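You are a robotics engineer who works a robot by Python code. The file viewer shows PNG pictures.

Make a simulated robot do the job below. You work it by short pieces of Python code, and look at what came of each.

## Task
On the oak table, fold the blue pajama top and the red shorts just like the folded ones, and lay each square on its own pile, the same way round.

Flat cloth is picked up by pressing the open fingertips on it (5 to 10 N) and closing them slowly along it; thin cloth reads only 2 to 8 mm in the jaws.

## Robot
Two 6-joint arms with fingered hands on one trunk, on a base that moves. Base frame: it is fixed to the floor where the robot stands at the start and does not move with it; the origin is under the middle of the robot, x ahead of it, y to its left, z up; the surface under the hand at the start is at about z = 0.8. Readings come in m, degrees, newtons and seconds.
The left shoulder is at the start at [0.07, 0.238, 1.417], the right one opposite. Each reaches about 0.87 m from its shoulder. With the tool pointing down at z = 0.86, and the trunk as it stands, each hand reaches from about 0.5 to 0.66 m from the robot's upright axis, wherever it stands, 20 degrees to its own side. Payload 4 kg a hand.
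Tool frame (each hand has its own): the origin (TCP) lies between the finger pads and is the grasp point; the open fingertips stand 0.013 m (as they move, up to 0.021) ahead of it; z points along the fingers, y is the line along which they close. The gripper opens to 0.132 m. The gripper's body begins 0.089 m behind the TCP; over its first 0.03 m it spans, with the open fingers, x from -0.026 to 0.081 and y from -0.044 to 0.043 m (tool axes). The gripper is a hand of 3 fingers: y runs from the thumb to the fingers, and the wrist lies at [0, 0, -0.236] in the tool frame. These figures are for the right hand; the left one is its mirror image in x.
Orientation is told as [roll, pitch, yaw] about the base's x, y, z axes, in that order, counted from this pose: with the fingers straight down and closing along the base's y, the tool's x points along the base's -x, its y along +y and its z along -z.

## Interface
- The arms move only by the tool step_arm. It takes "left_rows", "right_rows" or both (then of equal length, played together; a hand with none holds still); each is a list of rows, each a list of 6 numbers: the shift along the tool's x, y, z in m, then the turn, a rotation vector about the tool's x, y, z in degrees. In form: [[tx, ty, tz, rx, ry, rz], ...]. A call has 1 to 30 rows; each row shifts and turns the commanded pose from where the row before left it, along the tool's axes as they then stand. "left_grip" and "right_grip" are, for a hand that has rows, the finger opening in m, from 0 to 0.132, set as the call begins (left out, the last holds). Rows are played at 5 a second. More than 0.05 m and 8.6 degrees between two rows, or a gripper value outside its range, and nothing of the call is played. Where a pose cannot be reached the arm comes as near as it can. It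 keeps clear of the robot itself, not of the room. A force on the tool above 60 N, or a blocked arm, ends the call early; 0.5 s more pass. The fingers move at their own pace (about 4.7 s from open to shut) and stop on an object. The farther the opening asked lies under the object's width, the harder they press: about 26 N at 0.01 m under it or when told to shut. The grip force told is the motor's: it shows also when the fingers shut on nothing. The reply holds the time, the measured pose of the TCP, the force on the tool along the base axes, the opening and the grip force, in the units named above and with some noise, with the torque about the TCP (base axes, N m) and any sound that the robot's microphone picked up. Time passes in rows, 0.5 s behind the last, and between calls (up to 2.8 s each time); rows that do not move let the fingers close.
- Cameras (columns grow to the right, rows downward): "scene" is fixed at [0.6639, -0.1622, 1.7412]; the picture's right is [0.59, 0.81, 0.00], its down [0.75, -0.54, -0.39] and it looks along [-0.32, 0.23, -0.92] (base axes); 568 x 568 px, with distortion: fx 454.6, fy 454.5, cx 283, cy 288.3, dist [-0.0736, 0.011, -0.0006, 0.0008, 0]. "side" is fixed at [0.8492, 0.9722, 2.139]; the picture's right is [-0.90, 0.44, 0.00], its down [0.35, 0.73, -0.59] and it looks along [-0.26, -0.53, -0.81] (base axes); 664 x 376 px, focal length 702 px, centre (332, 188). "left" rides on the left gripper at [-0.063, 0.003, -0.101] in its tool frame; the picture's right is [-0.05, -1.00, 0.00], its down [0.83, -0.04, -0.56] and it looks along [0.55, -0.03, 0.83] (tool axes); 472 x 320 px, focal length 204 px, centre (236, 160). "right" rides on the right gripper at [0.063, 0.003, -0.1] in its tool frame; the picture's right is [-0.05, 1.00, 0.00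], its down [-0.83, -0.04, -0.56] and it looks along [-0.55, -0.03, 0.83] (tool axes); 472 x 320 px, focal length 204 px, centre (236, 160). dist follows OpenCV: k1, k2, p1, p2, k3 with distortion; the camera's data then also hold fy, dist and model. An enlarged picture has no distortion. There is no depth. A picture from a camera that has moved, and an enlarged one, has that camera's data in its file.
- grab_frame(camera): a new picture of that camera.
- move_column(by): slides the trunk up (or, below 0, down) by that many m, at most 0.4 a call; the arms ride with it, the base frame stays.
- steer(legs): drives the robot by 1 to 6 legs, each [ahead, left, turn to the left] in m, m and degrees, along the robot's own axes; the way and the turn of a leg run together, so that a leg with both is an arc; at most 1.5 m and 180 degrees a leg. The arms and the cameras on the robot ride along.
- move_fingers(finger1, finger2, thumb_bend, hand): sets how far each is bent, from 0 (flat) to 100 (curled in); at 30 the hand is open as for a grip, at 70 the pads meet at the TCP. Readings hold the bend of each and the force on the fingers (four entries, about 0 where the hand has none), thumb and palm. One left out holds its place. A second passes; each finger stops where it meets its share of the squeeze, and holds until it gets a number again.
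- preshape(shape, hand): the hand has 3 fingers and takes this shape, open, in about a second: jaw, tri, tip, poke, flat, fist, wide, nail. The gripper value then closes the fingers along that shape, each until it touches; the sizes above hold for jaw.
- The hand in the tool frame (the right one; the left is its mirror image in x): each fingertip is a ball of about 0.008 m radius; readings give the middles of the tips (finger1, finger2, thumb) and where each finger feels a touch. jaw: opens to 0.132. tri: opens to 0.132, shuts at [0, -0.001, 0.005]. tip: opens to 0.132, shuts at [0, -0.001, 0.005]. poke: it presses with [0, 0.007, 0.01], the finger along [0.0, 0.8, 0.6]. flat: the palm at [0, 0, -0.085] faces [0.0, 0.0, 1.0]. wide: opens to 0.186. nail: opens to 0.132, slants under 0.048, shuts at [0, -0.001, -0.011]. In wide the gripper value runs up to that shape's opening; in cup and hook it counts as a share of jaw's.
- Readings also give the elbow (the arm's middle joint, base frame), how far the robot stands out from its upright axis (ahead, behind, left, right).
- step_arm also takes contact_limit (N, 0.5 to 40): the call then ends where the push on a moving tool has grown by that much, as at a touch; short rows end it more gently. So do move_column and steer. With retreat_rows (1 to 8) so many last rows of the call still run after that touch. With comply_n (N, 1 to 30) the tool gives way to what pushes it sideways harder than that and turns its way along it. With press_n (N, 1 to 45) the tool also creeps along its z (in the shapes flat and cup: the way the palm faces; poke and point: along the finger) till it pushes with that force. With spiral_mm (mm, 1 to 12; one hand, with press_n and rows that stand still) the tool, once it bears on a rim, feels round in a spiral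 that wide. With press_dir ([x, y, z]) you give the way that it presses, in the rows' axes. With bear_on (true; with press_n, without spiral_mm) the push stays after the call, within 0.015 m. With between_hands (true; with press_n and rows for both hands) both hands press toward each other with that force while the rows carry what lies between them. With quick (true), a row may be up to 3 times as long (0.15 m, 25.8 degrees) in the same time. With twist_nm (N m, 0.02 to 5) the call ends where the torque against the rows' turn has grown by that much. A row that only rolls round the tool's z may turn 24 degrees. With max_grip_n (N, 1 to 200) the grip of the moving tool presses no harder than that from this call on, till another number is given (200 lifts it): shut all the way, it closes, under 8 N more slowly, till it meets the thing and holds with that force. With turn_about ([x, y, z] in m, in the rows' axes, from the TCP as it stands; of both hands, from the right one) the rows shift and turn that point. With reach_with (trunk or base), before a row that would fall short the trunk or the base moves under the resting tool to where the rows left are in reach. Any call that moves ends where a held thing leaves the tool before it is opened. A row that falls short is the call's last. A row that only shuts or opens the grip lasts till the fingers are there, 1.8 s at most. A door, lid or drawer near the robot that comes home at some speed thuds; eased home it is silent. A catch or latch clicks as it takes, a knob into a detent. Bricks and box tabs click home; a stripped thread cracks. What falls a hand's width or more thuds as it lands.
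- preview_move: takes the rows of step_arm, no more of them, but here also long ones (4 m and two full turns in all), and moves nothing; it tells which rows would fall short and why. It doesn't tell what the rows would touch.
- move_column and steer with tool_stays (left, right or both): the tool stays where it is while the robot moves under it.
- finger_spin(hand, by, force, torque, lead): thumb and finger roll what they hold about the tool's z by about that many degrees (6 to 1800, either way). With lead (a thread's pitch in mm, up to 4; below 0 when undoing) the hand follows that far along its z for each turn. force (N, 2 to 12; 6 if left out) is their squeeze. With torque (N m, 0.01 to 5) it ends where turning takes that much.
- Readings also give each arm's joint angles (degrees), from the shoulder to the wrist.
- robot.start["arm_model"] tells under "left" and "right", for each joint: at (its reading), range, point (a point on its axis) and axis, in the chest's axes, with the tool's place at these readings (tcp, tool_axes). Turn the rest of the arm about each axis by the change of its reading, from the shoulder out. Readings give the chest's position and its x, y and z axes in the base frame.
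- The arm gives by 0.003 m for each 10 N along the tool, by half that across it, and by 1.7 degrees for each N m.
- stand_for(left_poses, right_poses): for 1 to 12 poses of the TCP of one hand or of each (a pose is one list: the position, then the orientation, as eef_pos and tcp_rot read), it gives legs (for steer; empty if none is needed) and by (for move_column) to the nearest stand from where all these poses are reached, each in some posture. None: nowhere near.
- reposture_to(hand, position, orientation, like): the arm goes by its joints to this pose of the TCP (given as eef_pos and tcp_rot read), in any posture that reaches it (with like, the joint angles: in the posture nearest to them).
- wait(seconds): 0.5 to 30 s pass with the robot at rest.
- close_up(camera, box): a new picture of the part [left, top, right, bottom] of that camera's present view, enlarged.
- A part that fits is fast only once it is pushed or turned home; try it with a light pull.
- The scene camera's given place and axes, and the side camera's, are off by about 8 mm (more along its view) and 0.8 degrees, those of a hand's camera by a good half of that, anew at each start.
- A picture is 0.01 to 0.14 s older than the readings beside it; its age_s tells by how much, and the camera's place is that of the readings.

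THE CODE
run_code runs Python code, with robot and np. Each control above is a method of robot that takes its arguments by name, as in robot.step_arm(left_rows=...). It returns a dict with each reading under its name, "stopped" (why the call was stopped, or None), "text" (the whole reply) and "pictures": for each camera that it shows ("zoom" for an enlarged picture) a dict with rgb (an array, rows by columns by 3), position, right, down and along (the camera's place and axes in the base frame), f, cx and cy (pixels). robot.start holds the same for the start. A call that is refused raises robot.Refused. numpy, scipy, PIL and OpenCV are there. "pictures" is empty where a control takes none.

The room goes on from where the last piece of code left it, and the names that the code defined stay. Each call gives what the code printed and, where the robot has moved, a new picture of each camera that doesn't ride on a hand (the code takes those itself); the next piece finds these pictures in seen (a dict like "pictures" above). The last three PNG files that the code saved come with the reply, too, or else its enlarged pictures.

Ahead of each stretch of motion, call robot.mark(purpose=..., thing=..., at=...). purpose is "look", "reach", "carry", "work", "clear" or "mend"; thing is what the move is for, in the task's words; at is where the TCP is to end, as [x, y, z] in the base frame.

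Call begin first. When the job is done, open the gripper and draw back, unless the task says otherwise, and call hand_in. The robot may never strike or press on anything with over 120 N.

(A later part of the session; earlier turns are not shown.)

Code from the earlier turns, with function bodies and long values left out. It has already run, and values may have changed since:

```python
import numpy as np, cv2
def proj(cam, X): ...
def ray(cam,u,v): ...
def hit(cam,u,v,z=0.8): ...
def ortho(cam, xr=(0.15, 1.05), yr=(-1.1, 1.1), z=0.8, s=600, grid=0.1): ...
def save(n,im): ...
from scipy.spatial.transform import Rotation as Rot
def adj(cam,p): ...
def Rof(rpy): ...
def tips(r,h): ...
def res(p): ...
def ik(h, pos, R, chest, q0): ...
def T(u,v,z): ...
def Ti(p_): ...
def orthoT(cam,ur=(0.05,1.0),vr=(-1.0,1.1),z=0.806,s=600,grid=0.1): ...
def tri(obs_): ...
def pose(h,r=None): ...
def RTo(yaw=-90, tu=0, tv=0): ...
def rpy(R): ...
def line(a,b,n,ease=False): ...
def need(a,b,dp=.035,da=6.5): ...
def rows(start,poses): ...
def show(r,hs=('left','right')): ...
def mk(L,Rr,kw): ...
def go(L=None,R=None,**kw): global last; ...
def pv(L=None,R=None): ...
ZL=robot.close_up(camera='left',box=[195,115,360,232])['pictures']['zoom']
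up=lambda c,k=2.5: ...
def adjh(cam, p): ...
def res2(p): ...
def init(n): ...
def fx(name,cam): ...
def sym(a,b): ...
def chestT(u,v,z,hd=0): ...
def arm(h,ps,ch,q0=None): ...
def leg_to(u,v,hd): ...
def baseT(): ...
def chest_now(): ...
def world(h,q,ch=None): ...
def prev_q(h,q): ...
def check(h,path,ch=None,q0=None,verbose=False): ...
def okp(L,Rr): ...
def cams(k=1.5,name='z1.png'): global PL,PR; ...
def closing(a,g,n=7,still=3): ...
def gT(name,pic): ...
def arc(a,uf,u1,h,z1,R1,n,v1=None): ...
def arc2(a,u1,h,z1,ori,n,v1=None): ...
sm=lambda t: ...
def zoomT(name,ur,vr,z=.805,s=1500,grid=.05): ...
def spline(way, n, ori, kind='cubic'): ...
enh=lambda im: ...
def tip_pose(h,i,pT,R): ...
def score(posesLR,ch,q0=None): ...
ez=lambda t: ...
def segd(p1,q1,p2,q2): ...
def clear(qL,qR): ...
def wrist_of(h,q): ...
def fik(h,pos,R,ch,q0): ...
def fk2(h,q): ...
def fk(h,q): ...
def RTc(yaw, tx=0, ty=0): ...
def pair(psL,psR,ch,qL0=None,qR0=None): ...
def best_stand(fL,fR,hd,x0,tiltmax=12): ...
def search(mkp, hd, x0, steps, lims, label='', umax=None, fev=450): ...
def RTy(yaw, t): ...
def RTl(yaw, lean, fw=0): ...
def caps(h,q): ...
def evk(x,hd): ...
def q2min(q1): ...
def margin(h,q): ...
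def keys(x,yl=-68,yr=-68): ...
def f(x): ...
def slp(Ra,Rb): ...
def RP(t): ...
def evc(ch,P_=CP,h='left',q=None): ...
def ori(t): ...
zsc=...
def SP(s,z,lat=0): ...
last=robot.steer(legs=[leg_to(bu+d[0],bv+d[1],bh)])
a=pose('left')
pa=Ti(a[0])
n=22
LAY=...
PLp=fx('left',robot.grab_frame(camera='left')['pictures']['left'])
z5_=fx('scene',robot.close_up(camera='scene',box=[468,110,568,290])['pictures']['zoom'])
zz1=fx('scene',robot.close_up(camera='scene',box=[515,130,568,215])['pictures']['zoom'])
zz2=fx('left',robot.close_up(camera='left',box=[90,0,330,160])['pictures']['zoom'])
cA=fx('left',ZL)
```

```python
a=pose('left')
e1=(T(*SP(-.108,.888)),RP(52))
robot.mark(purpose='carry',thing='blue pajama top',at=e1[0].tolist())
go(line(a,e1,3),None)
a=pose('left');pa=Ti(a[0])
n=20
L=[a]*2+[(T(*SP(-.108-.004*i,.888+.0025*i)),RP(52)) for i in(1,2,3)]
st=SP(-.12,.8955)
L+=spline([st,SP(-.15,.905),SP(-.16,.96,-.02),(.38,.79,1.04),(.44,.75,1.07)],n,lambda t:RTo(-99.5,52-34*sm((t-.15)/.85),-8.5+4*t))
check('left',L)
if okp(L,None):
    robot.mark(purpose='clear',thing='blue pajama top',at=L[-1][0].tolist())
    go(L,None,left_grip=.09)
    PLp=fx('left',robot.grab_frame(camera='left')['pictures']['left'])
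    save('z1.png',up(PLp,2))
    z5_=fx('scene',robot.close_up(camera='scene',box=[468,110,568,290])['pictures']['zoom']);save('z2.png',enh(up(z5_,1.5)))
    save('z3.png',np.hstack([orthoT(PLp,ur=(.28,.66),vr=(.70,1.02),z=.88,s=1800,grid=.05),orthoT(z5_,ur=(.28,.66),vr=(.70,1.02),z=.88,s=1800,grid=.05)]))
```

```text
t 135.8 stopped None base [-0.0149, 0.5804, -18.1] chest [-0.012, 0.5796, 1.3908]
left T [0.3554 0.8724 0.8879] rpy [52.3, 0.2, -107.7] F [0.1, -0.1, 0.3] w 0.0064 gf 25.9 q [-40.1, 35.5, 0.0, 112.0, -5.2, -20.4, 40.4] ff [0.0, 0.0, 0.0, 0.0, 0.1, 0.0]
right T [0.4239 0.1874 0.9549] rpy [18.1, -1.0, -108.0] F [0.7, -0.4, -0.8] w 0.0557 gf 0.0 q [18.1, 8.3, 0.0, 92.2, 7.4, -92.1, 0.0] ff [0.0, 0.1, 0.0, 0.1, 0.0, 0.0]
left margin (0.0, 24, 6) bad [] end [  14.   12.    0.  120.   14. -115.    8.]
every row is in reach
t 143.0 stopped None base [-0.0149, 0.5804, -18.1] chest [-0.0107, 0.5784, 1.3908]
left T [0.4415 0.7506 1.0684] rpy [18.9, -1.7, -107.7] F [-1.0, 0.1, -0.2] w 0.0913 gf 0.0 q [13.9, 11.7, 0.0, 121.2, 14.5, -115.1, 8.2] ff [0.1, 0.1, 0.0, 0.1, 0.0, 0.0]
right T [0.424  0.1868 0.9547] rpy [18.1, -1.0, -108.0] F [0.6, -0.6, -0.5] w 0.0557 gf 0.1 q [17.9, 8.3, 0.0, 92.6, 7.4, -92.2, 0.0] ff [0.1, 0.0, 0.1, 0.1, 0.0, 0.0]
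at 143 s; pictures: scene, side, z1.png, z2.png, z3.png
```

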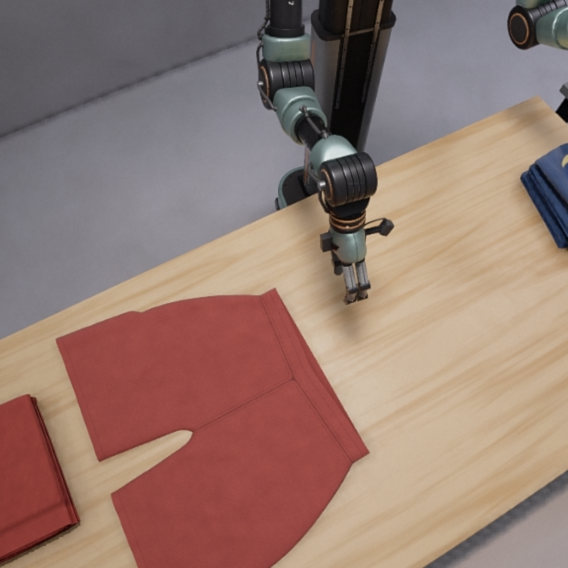

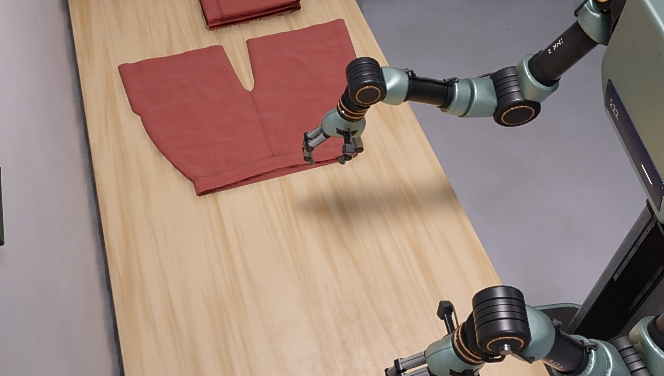

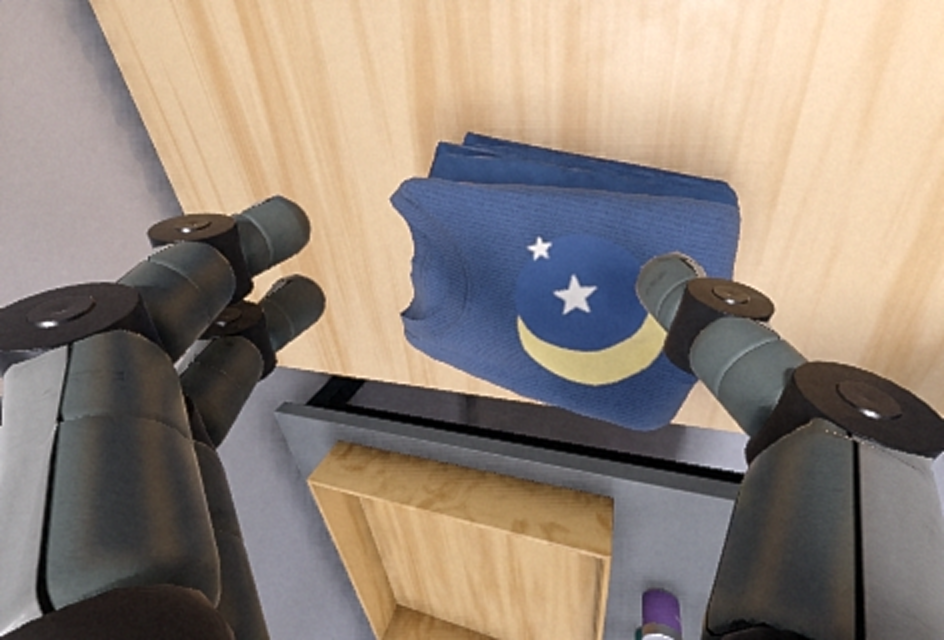

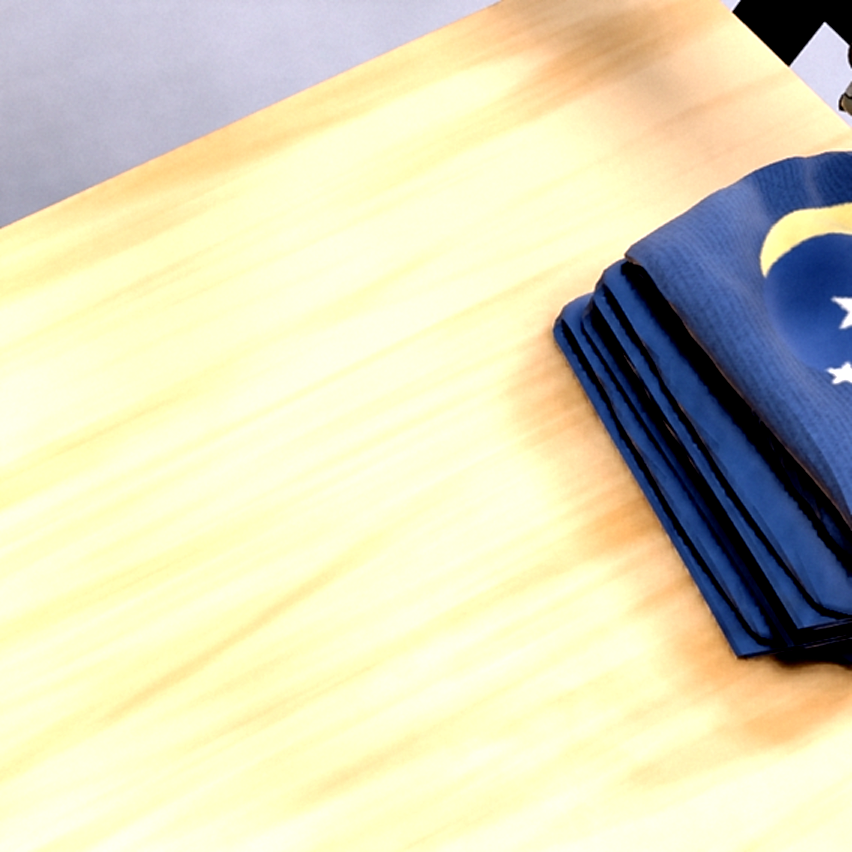

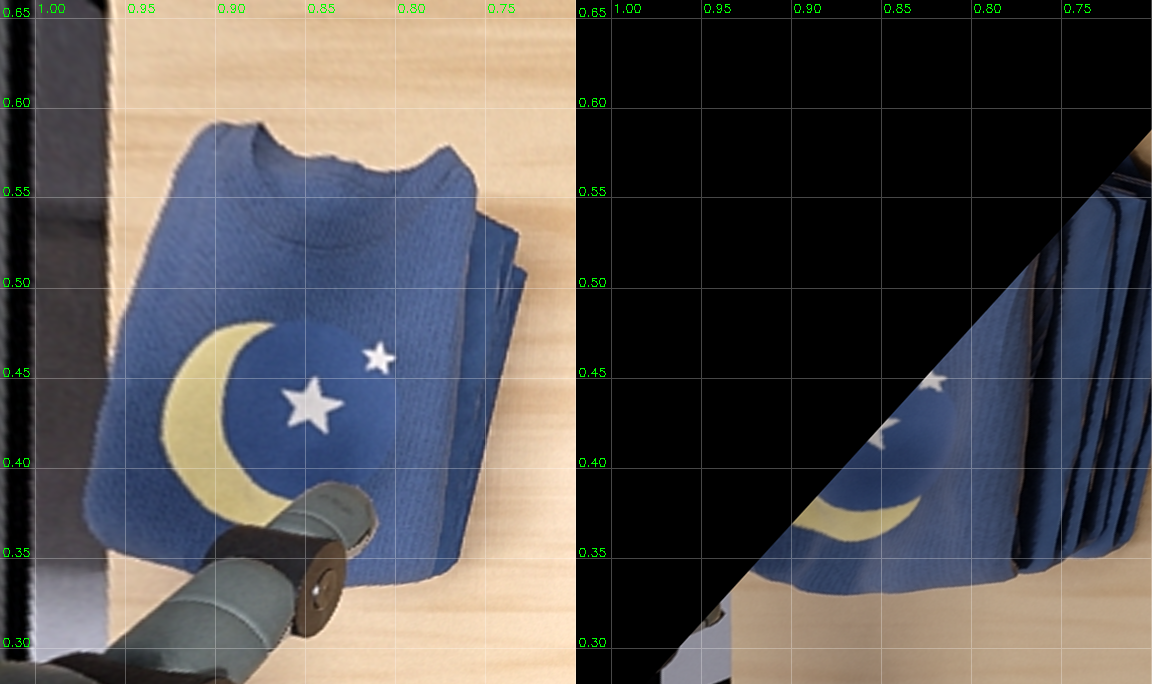

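```python
ZF1=fx('left',robot.close_up(camera='left',box=[185,55,380,225])['pictures']['zoom']);save('z1.png',up(ZF1,2.8))
zz1=fx('scene',robot.close_up(camera='scene',box=[510,135,568,255])['pictures']['zoom']);save('z2.png',enh(up(zz1,2)))
for nm,o in {'small star':[(PLp,540/2,248/2),(z5_,843/1.5,374/1.5)],'big star tip':[(PLp,575/2,274/2),(z5_,831/1.5,298/1.5)]}.items():
    X,e_=tri(o);print(nm,Ti(X).round(4),np.round(e_,4))
```

```text
small star [0.4549 0.8008 0.9016] [0.0009 0.0009]
big star tip [0.4264 0.8078 0.9222] [0.0042 0.0042]
at 143 s; pictures: z1.png, z2.png
```

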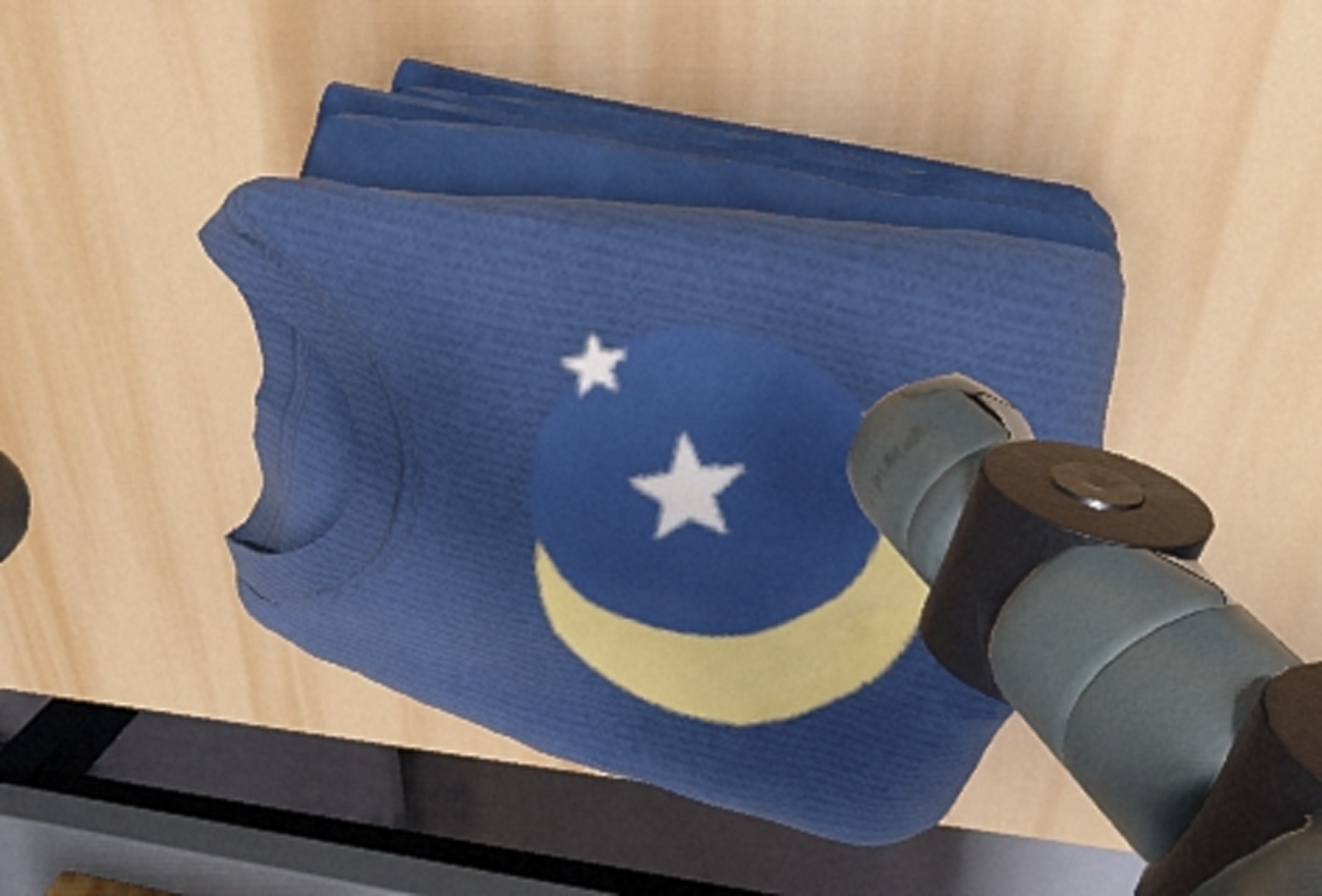

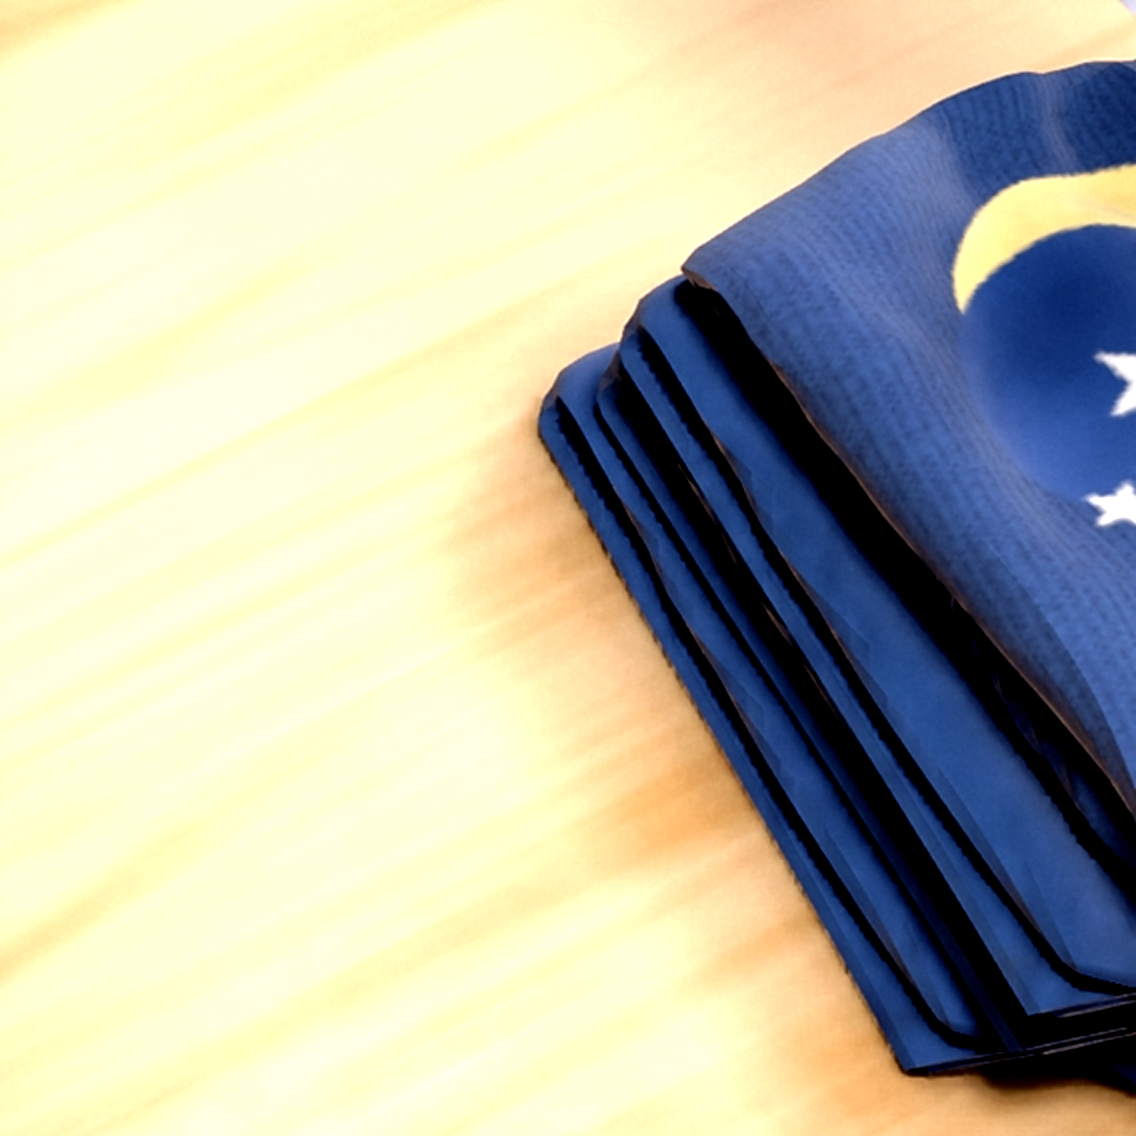

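```python
a=pose('left');pa=Ti(a[0])
RS=RTo(-189.5,0,0)@Rot.from_euler('x',-2,degrees=True).as_matrix()
n=17
oL=slp(a[1],RS)
L=spline([pa,SP(.035,1.0,-.03),SP(.05,.945),SP(.05,.90)],n,lambda t:oL(sm(t*1.15)))
check('left',L)
if okp(L,None):
    robot.mark(purpose='work',thing='blue pajama top',at=T(*SP(.05,.88)).tolist())
    go(L,None,left_grip=.022)
    im0=up(robot.grab_frame(camera='left')['pictures']['left'],1.5)
    a=pose('left')
    go([a]*8,None,press_n=3)
    print([Ti(t).round(4).tolist() for t in tips(last,'left')])
    save('z1.png',np.hstack([im0,up(robot.grab_frame(camera='left')['pictures']['left'],1.5)]))
    zz1=fx('scene',robot.close_up(camera='scene',box=[510,135,568,255])['pictures']['zoom']);save('z2.png',enh(up(zz1,1.5)))
```

```text
left margin (2.7, 0, 6) bad [] end [ 27.  18.   0.  67.  18. -96. -96.]
every row is in reach
Traceback (most recent call last):
  File "code77", line 10, in <module>
    go(L,None,left_grip=.022)
    ~~^^^^^^^^^^^^^^^^^^^^^^^
  File "code10", line 42, in go
    last=robot.step_arm(**mk(L,R,kw)); show(last); return last
Refused: row 6 steps farther than a row can; nothing moved
at 143 s; pictures: scene, side
```

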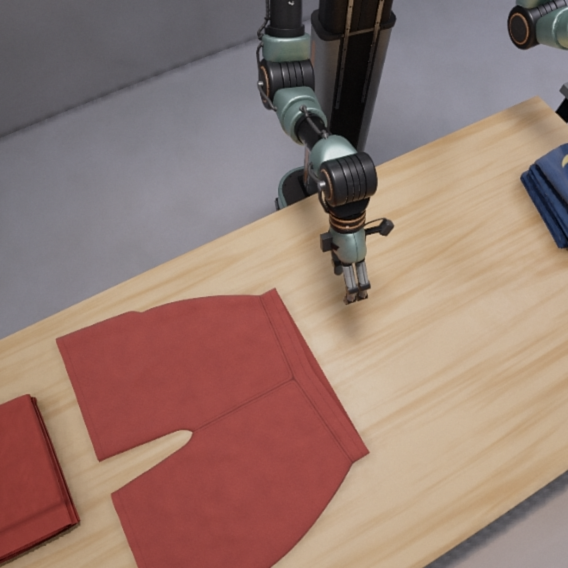

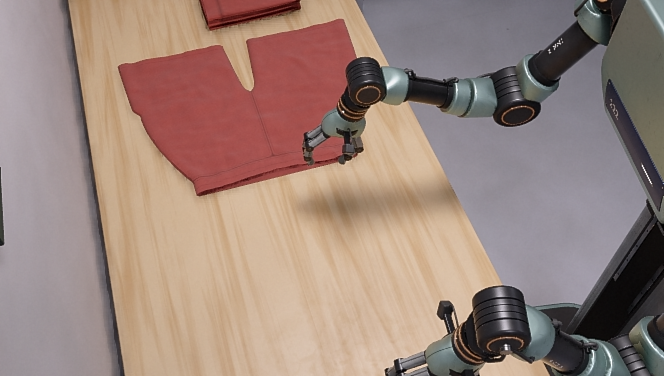

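```python
n=18
L=spline([pa,SP(.035,1.0,-.03),SP(.05,.945),SP(.05,.90)],n,lambda t:oL(.6*min(1,t*1.15)+.4*sm(t*1.15)))
check('left',L)
if okp(L,None):
    robot.mark(purpose='work',thing='blue pajama top',at=T(*SP(.05,.88)).tolist())
    go(L,None,left_grip=.022)
    im0=up(robot.grab_frame(camera='left')['pictures']['left'],1.5)
    a=pose('left')
    go([a]*8,None,press_n=3)
    print([Ti(t).round(4).tolist() for t in tips(last,'left')])
    save('z1.png',np.hstack([im0,up(robot.grab_frame(camera='left')['pictures']['left'],1.5)]))
    zz1=fx('scene',robot.close_up(camera='scene',box=[510,135,568,255])['pictures']['zoom']);save('z2.png',enh(up(zz1,1.5)))
```

```text
left margin (2.3, 0, 6) bad [] end [ 27.  18.   0.  67.  18. -96. -96.]
every row is in reach
t 147.1 stopped None base [-0.0149, 0.5804, -18.1] chest [-0.0104, 0.5789, 1.3908]
left T [0.5088 0.8477 0.9021] rpy [1.8, -0.5, 162.7] F [-0.8, 0.1, 0.4] w 0.0218 gf 0.1 q [26.8, 18.3, 0.0, 68.8, 18.2, -97.1, -95.7] ff [0.1, 0.0, 0.1, 0.0, 0.0, 0.0]
right T [0.4239 0.1872 0.9549] rpy [18.1, -1.0, -108.0] F [0.9, -0.3, -0.7] w 0.0557 gf 0.0 q [17.9, 8.3, 0.0, 92.6, 7.4, -92.2, 0.0] ff [0.1, 0.0, 0.0, 0.0, 0.1, 0.1]
t 149.1 stopped None base [-0.0149, 0.5804, -18.1] chest [-0.0106, 0.5788, 1.3908]
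left T [0.5087 0.8472 0.8954] rpy [1.8, -0.5, 162.7] F [-0.9, 0.4, 1.3] w 0.022 gf 0.1 q [26.8, 18.0, 0.0, 67.7, 17.9, -95.9, -95.9] ff [0.1, 0.1, 0.0, 0.0, 0.0, 0.0]
right T [0.424  0.1871 0.9549] rpy [18.1, -1.0, -108.0] F [0.8, -0.4, -0.8] w 0.0557 gf 0.0 q [17.9, 8.3, 0.0, 92.6, 7.4, -92.2, 0.0] ff [0.1, 0.0, 0.0, 0.1, 0.0, 0.1]
[[0.4932, 0.8297, 0.891], [0.5177, 0.8261, 0.8908], [0.5118, 0.8674, 0.8905]]
at 151 s; pictures: scene, side, z1.png, z2.png
```

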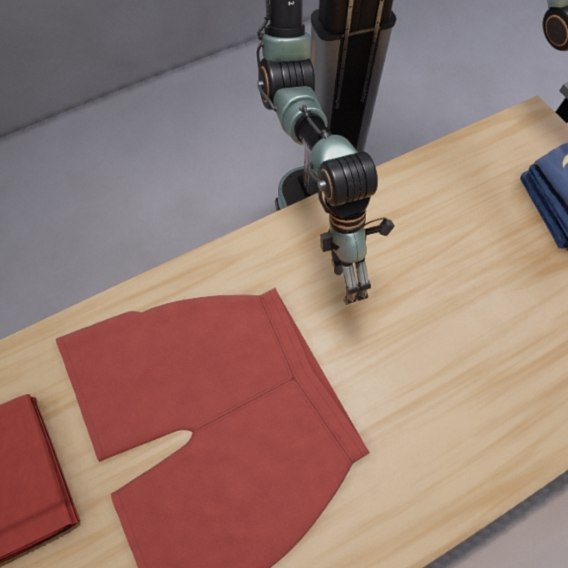

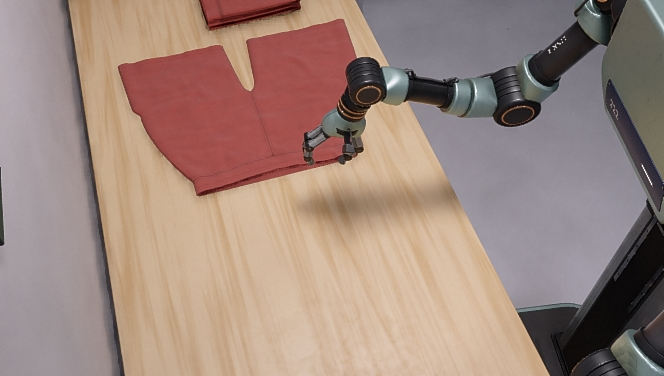

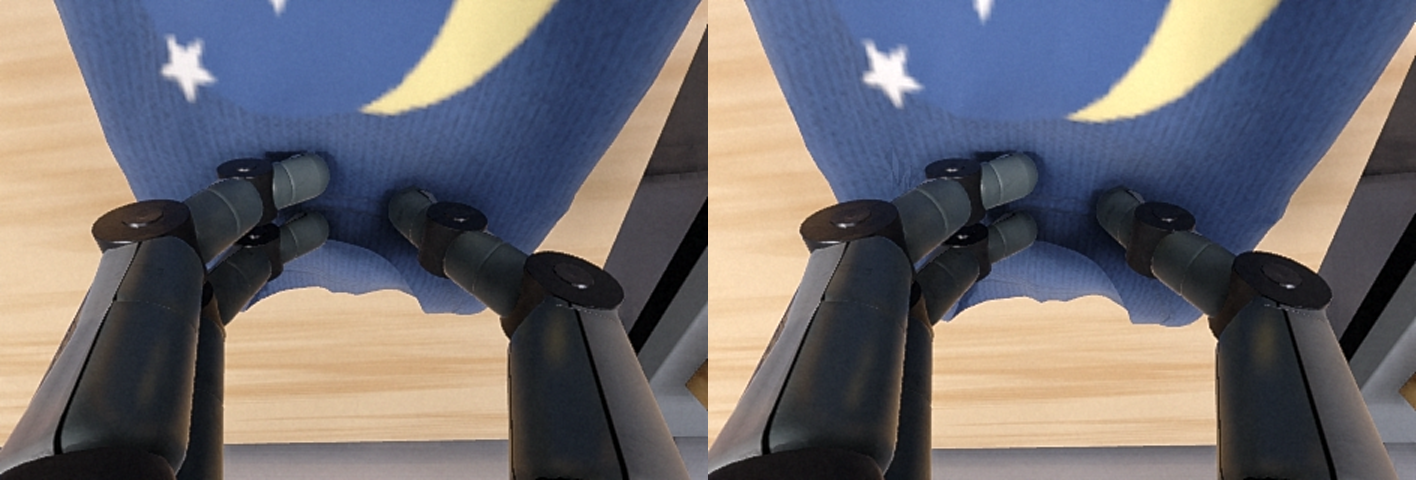

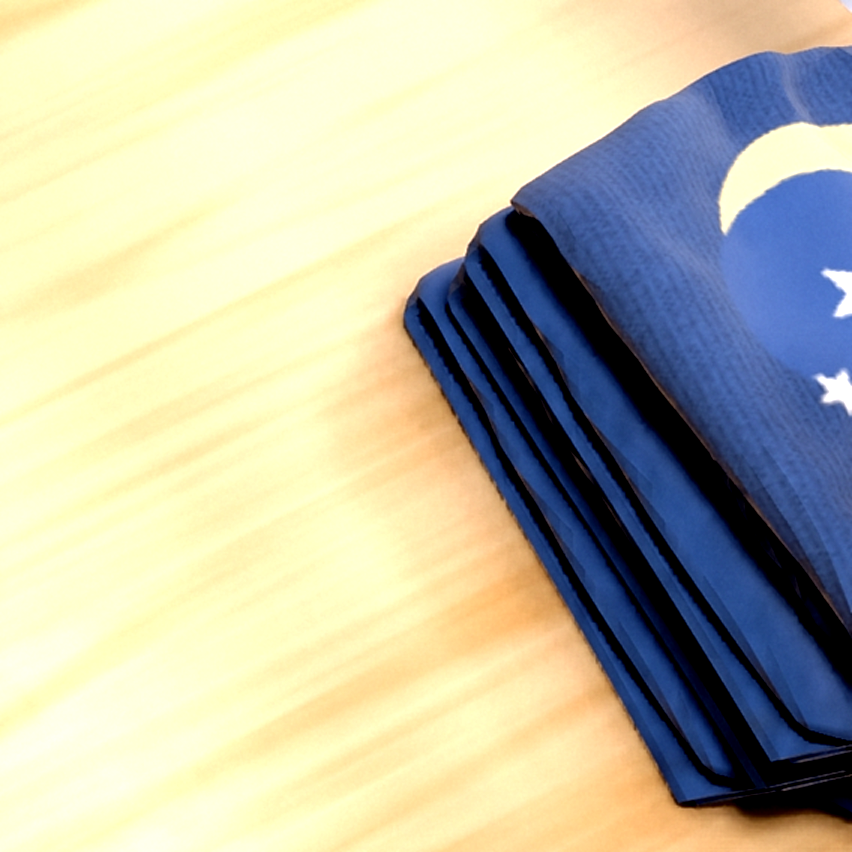

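```python
a=pose('left');e1=(a[0]-[0,0,.005],a[1])
go(line(a,e1,2)+[e1]*6,None,press_n=3,left_grip=.06)
im0=up(robot.grab_frame(camera='left')['pictures']['left'],1.5)
a=pose('left');pa=Ti(a[0])
n=18
Rv=RTo(-99.5,14,4)
oL=slp(a[1],Rv)
L=spline([pa,pa+[0,0,.04],(.52,.80,1.0),(.54,.70,1.04)],n,lambda t:oL(np.clip((t-.15)/.85,0,1)))
check('left',L)
if okp(L,None):
    robot.mark(purpose='clear',thing='blue pajama top',at=L[-1][0].tolist())
    go(L,None)
    PLq=fx('left',robot.grab_frame(camera='left')['pictures']['left'])
    save('z1.png',np.hstack([im0,up(PLq,1.5)]))
    zz1=fx('scene',robot.close_up(camera='scene',box=[510,135,568,255])['pictures']['zoom']);save('z2.png',enh(up(zz1,1.5)))
    zq,o=zoomT('left',(.28,.66),(.70,1.02),z=.89,s=1800);save('z3.png',np.hstack([o,orthoT(zz1,ur=(.28,.66),vr=(.70,1.02),z=.89,s=1800,grid=.05)]))
```

```text
t 153.0 stopped None base [-0.0149, 0.5804, -18.1] chest [-0.0107, 0.5788, 1.3908]
left T [0.5089 0.8468 0.8874] rpy [1.8, -0.5, 162.7] F [-0.7, 0.3, 1.9] w 0.0297 gf 1.0 q [26.9, 17.7, 0.0, 66.1, 17.5, -94.5, -96.2] ff [0.1, 0.0, 0.0, 0.0, 0.1, 0.0]
right T [0.4239 0.1871 0.9549] rpy [18.1, -1.0, -108.0] F [0.9, -0.3, -0.8] w 0.0557 gf 0.1 q [17.9, 8.3, 0.0, 92.6, 7.4, -92.2, 0.0] ff [0.0, 0.0, 0.1, 0.1, 0.0, 0.1]
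left margin (6.7, 13, 6) bad [] end [  32.   -4.    0.   89.  -11. -107.   -2.]
every row is in reach
t 157.3 stopped None base [-0.0149, 0.5804, -18.1] chest [-0.0103, 0.5785, 1.3908]
left T [0.5397 0.6997 1.0394] rpy [13.5, 6.1, -106.9] F [-1.0, 0.6, -0.4] w 0.0592 gf 0.1 q [31.0, -4.6, 0.0, 90.0, -11.1, -107.3, -2.3] ff [0.0, 0.1, 0.0, 0.1, 0.0, 0.0]
right T [0.424  0.1871 0.9548] rpy [18.1, -1.0, -108.0] F [0.5, -0.4, -0.8] w 0.0557 gf 0.0 q [17.9, 8.3, 0.0, 92.7, 7.4, -92.3, 0.0] ff [0.0, 0.0, 0.0, 0.1, 0.0, 0.1]
at 157 s; pictures: scene, side, z1.png, z2.png, z3.png
```

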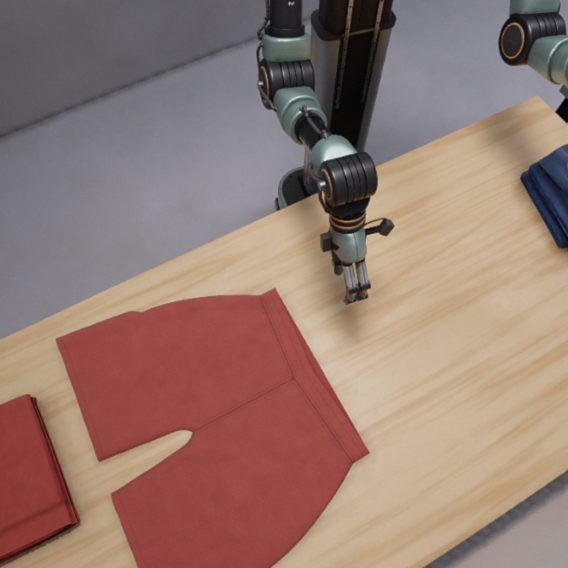

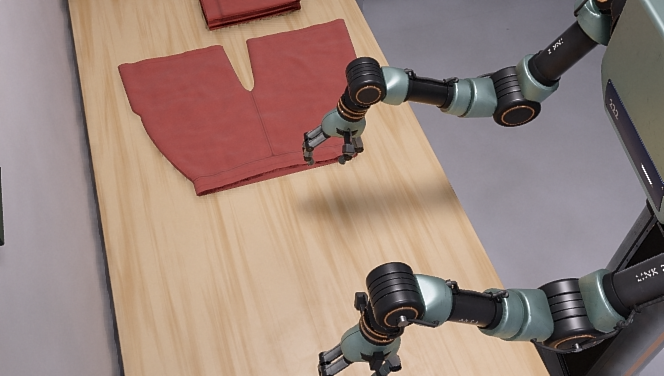

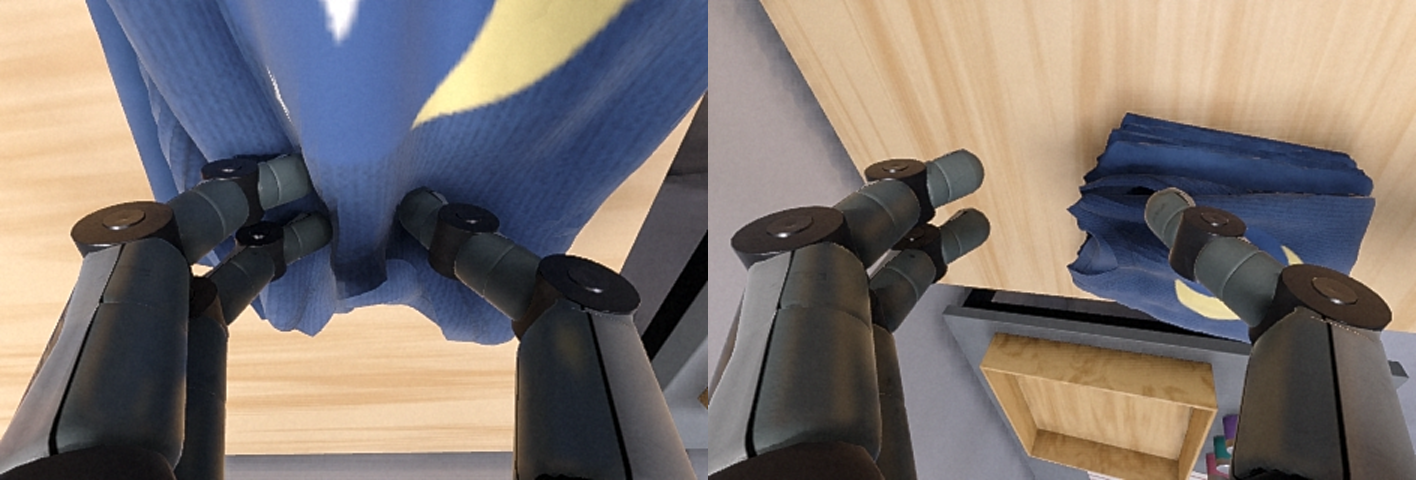

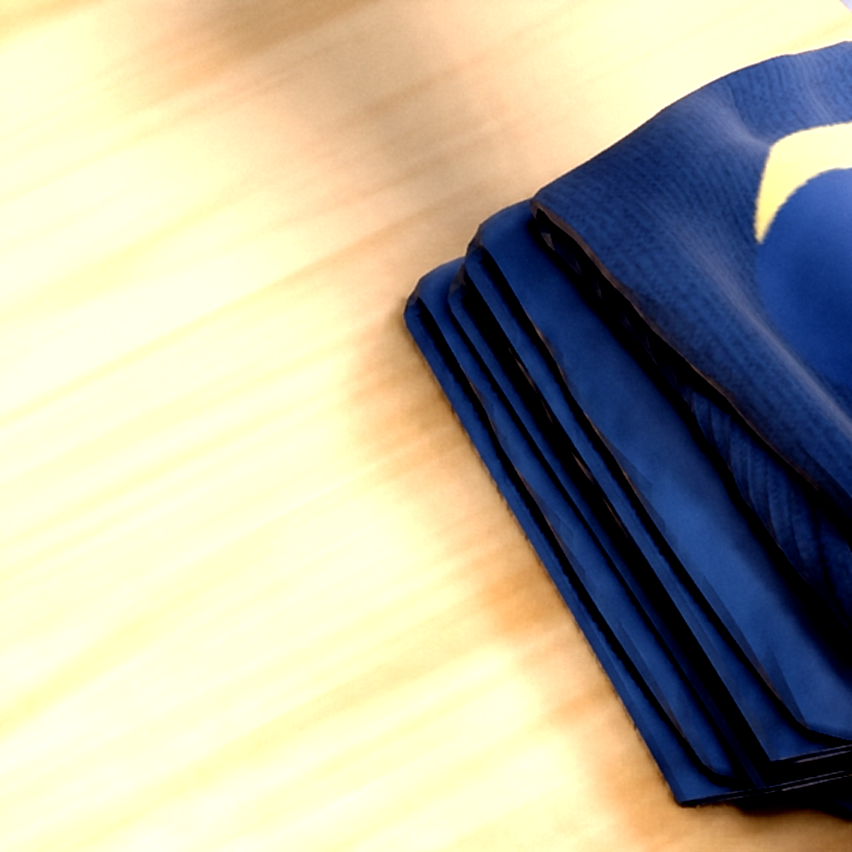

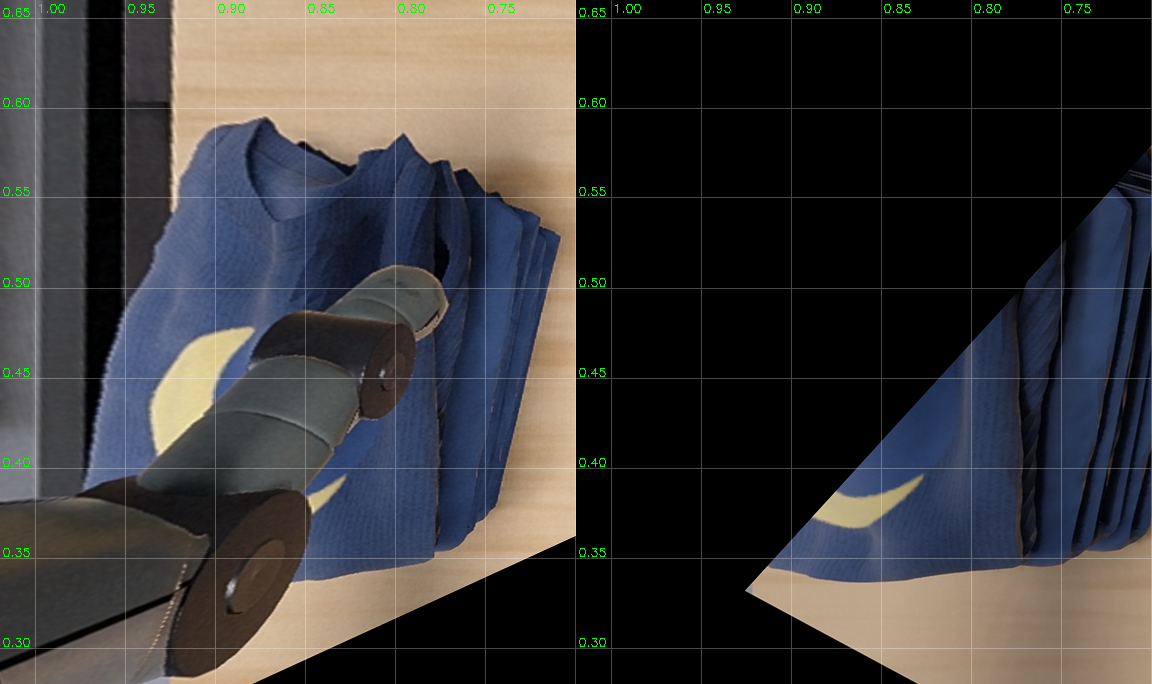

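```python
ZF2=fx('left',robot.close_up(camera='left',box=[230,60,455,235])['pictures']['zoom']);save('z1.png',up(ZF2,2.8))
print(last['left_fingertips'],last['left_bend'])
```

```text
[[-0.0121, 0.0387, 0.0048], [0.0124, 0.0371, 0.0053], [0.0001, -0.0388, 0.0038]] [52.0, 52.0, 52.0]
at 157 s; pictures: z1.png
```

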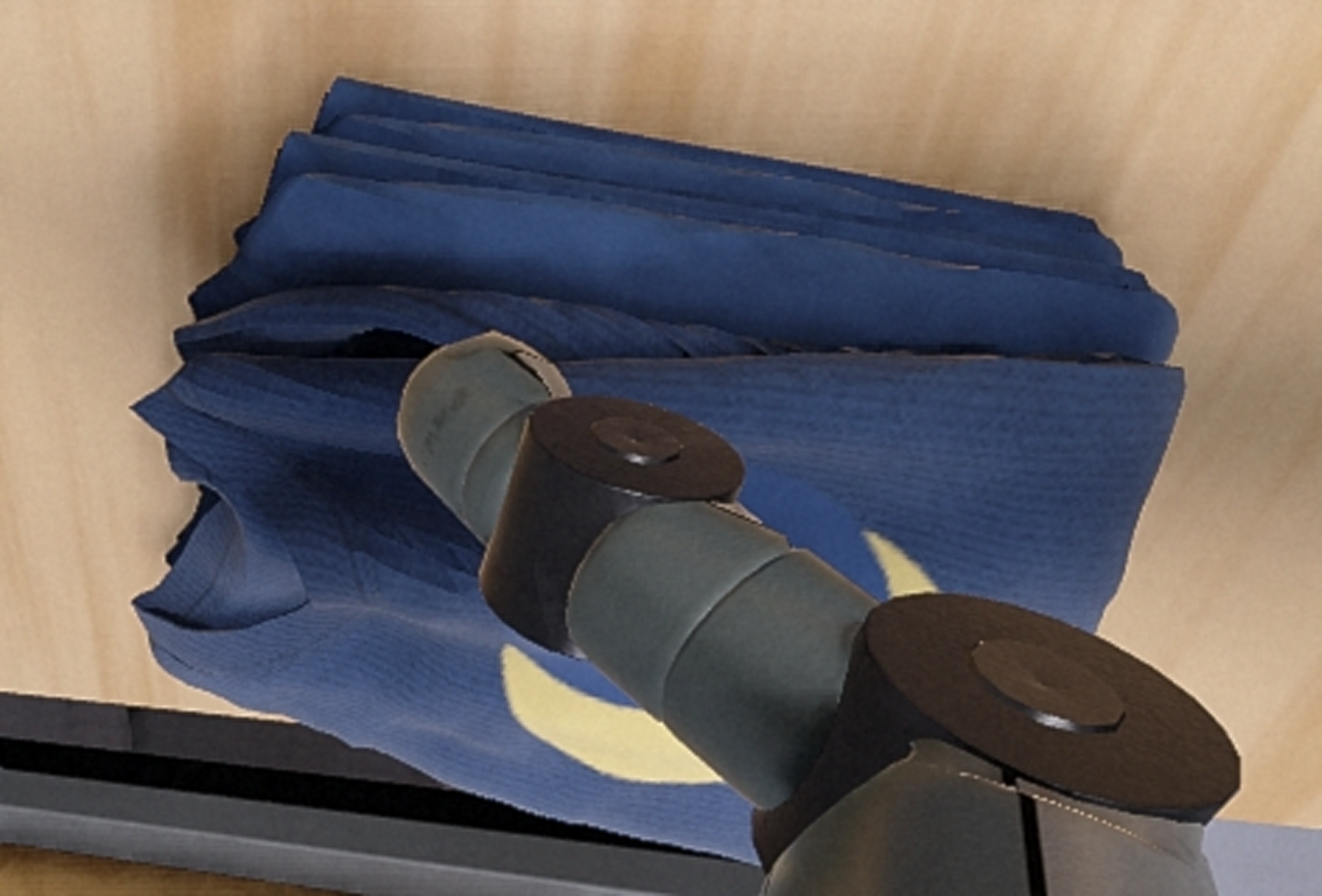

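```python
a=pose('left');pa=Ti(a[0])
R1=RTo(-99.5,1,0);R2=RTo(-103,1,0)
n=11
oL=slp(a[1],R1)
L=spline([pa,SP(.045,.97,-.07),SP(.04,.915,-.043),SP(.04,.889,-.043)],n,lambda t:oL(sm(t*1.2)))
e2=(T(*SP(.04,.886,-.058)),R2)
L2=line(L[-1],e2,4)
check('left',L+L2)
if okp(L+L2,None):
    robot.mark(purpose='mend',thing='blue pajama top',at=e2[0].tolist())
    go(L,None)
    im0=up(robot.grab_frame(camera='left')['pictures']['left'],1.5)
    zz0=fx('scene',robot.close_up(camera='scene',box=[510,135,568,255])['pictures']['zoom'])
    go(line(pose('left'),e2,4),None)
    save('z1.png',np.hstack([im0,up(robot.grab_frame(camera='left')['pictures']['left'],1.5)]))
    zz1=fx('scene',robot.close_up(camera='scene',box=[510,135,568,255])['pictures']['zoom']);save('z2.png',enh(np.hstack([up(zz0,1.2),up(zz1,1.2)])))
```

```text
left margin (7.1, 3, 6) bad [] end [ 23.  11.   0.  74.  10. -96.  -6.]
every row is in reach
t 160.0 stopped None base [-0.0149, 0.5804, -18.1] chest [-0.0106, 0.5786, 1.3908]
left T [0.4935 0.8073 0.8885] rpy [0.7, 0.4, -107.6] F [-1.1, 0.9, 0.4] w 0.0592 gf 0.1 q [22.9, 12.5, 0.0, 74.3, 11.2, -96.7, -3.0] ff [0.1, 0.0, 0.1, 0.0, 0.1, 0.0]
right T [0.4239 0.187  0.9548] rpy [18.1, -1.0, -108.0] F [0.6, -0.1, -0.6] w 0.0557 gf 0.0 q [17.9, 8.3, 0.0, 92.6, 7.4, -92.2, 0.0] ff [0.0, 0.1, 0.0, 0.0, 0.1, 0.1]
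t 161.1 stopped None base [-0.0149, 0.5804, -18.1] chest [-0.0106, 0.5787, 1.3908]
left T [0.492  0.7915 0.8866] rpy [0.8, 0.3, -111.2] F [-0.6, 1.0, 1.0] w 0.0601 gf 0.0 q [22.7, 10.4, 0.0, 74.7, 9.5, -96.6, -6.0] ff [0.1, 0.1, 0.0, 0.0, 0.1, 0.1]
right T [0.424  0.1871 0.9549] rpy [18.1, -1.0, -108.0] F [0.6, -0.3, -0.5] w 0.0557 gf 0.1 q [17.9, 8.3, 0.0, 92.6, 7.4, -92.2, 0.0] ff [0.0, 0.0, 0.0, 0.0, 0.1, 0.0]
at 162 s; pictures: scene, side, z1.png, z2.png
```

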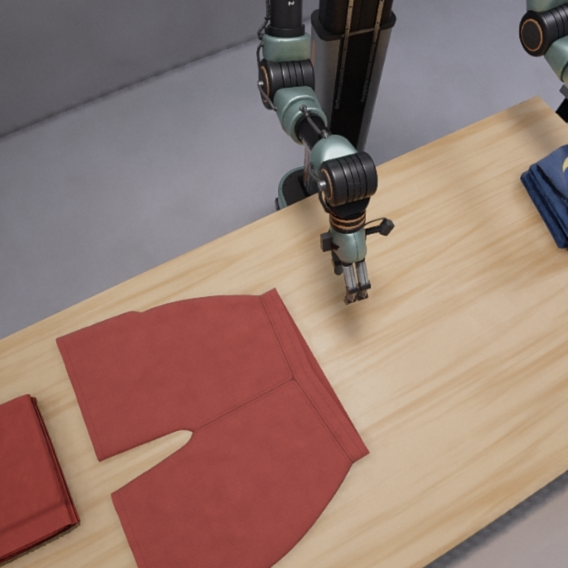

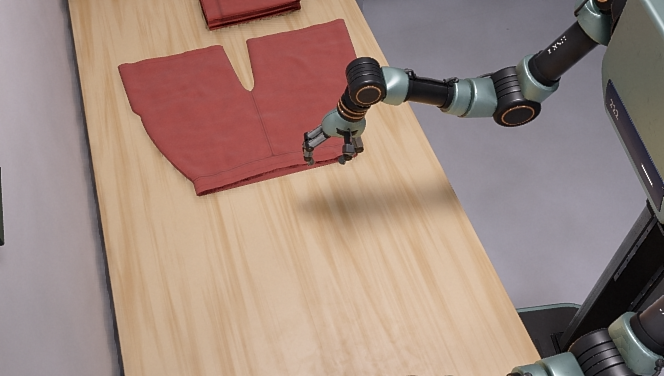

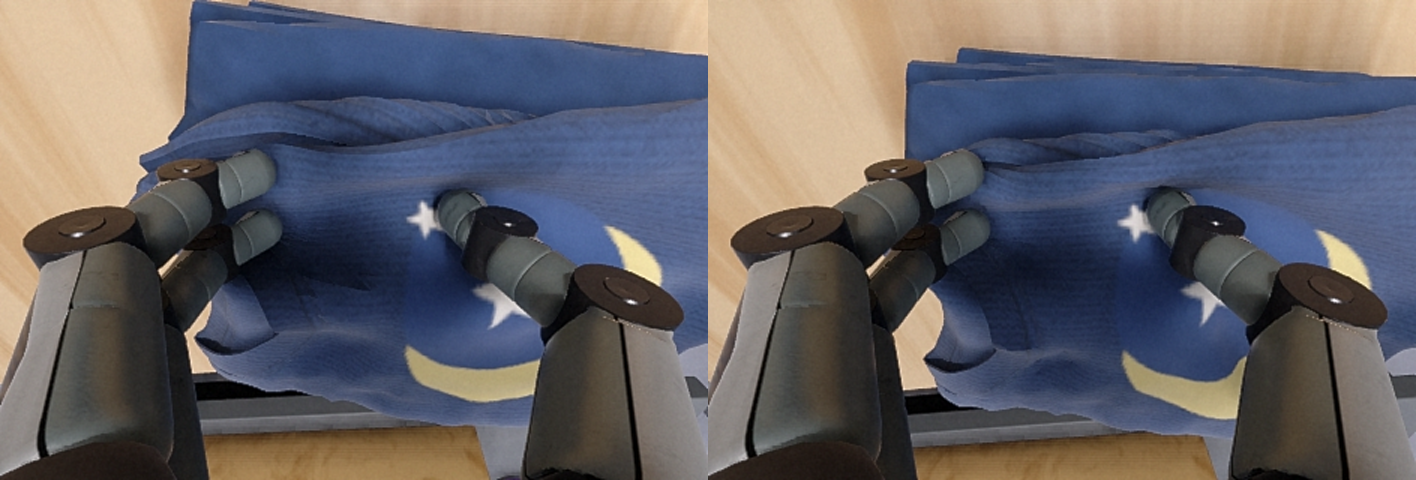

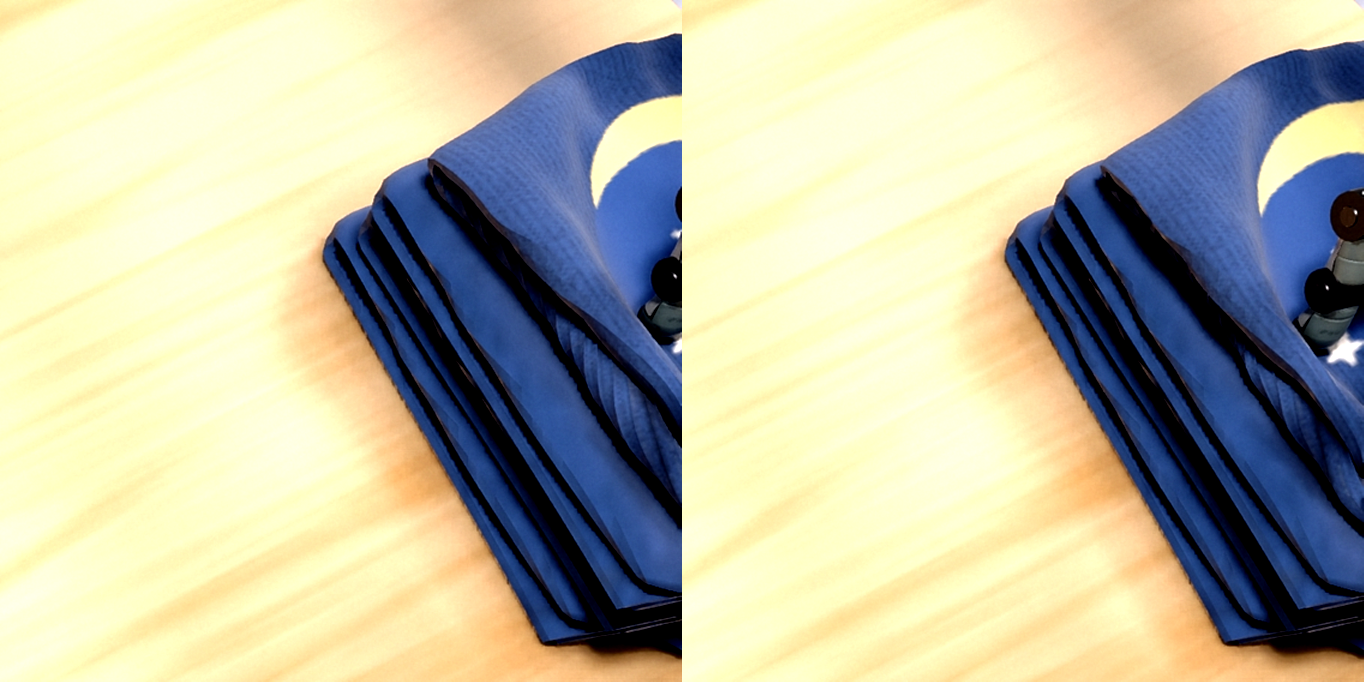

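```python
PLs=fx('left',robot.grab_frame(camera='left')['pictures']['left'])
ZF3=fx('left',robot.close_up(camera='left',box=[110,20,472,310])['pictures']['zoom']);save('z1.png',up(ZF3,2.8))
for z in(.89,.90,.91):
    print(z,'placed: moon tip',Ti(hit(ZF1,538/2.8,541/2.8,z)).round(3)[:2],'collar L',Ti(hit(ZF1,228/2.8,538/2.8,z)).round(3)[:2],'collar R',Ti(hit(ZF1,198/2.8,233/2.8,z)).round(3)[:2],
      '| after spread',Ti(hit(ZF2,506/2.8,644/2.8,z)).round(3)[:2],Ti(hit(ZF2,133/2.8,603/2.8,z)).round(3)[:2],Ti(hit(ZF2,130/2.8,408/2.8,z)).round(3)[:2],
      '| now',Ti(hit(PLs,414/1.5,351/1.5,z)).round(3)[:2],Ti(hit(PLs,217/1.5,357/1.5,z)).round(3)[:2])
save('z2.png',orthoT(ZF3,ur=(.33,.63),vr=(.72,1.0),z=.895,s=2600,grid=.02))
```

```text
0.89 placed: moon tip [0.476 0.862] collar L [0.584 0.87 ] collar R [0.572 0.768] | after spread [0.477 0.879] [0.594 0.873] [0.586 0.796] | now [0.477 0.873] [0.578 0.862]
0.9 placed: moon tip [0.474 0.857] collar L [0.577 0.864] collar R [0.566 0.766] | after spread [0.478 0.869] [0.591 0.863] [0.583 0.79 ] | now [0.477 0.859] [0.568 0.849]
0.91 placed: moon tip [0.471 0.851] collar L [0.571 0.858] collar R [0.56  0.764] | after spread [0.48  0.859] [0.587 0.854] [0.579 0.783] | now [0.478 0.845] [0.558 0.836]
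at 162 s; pictures: z1.png, z2.png
```

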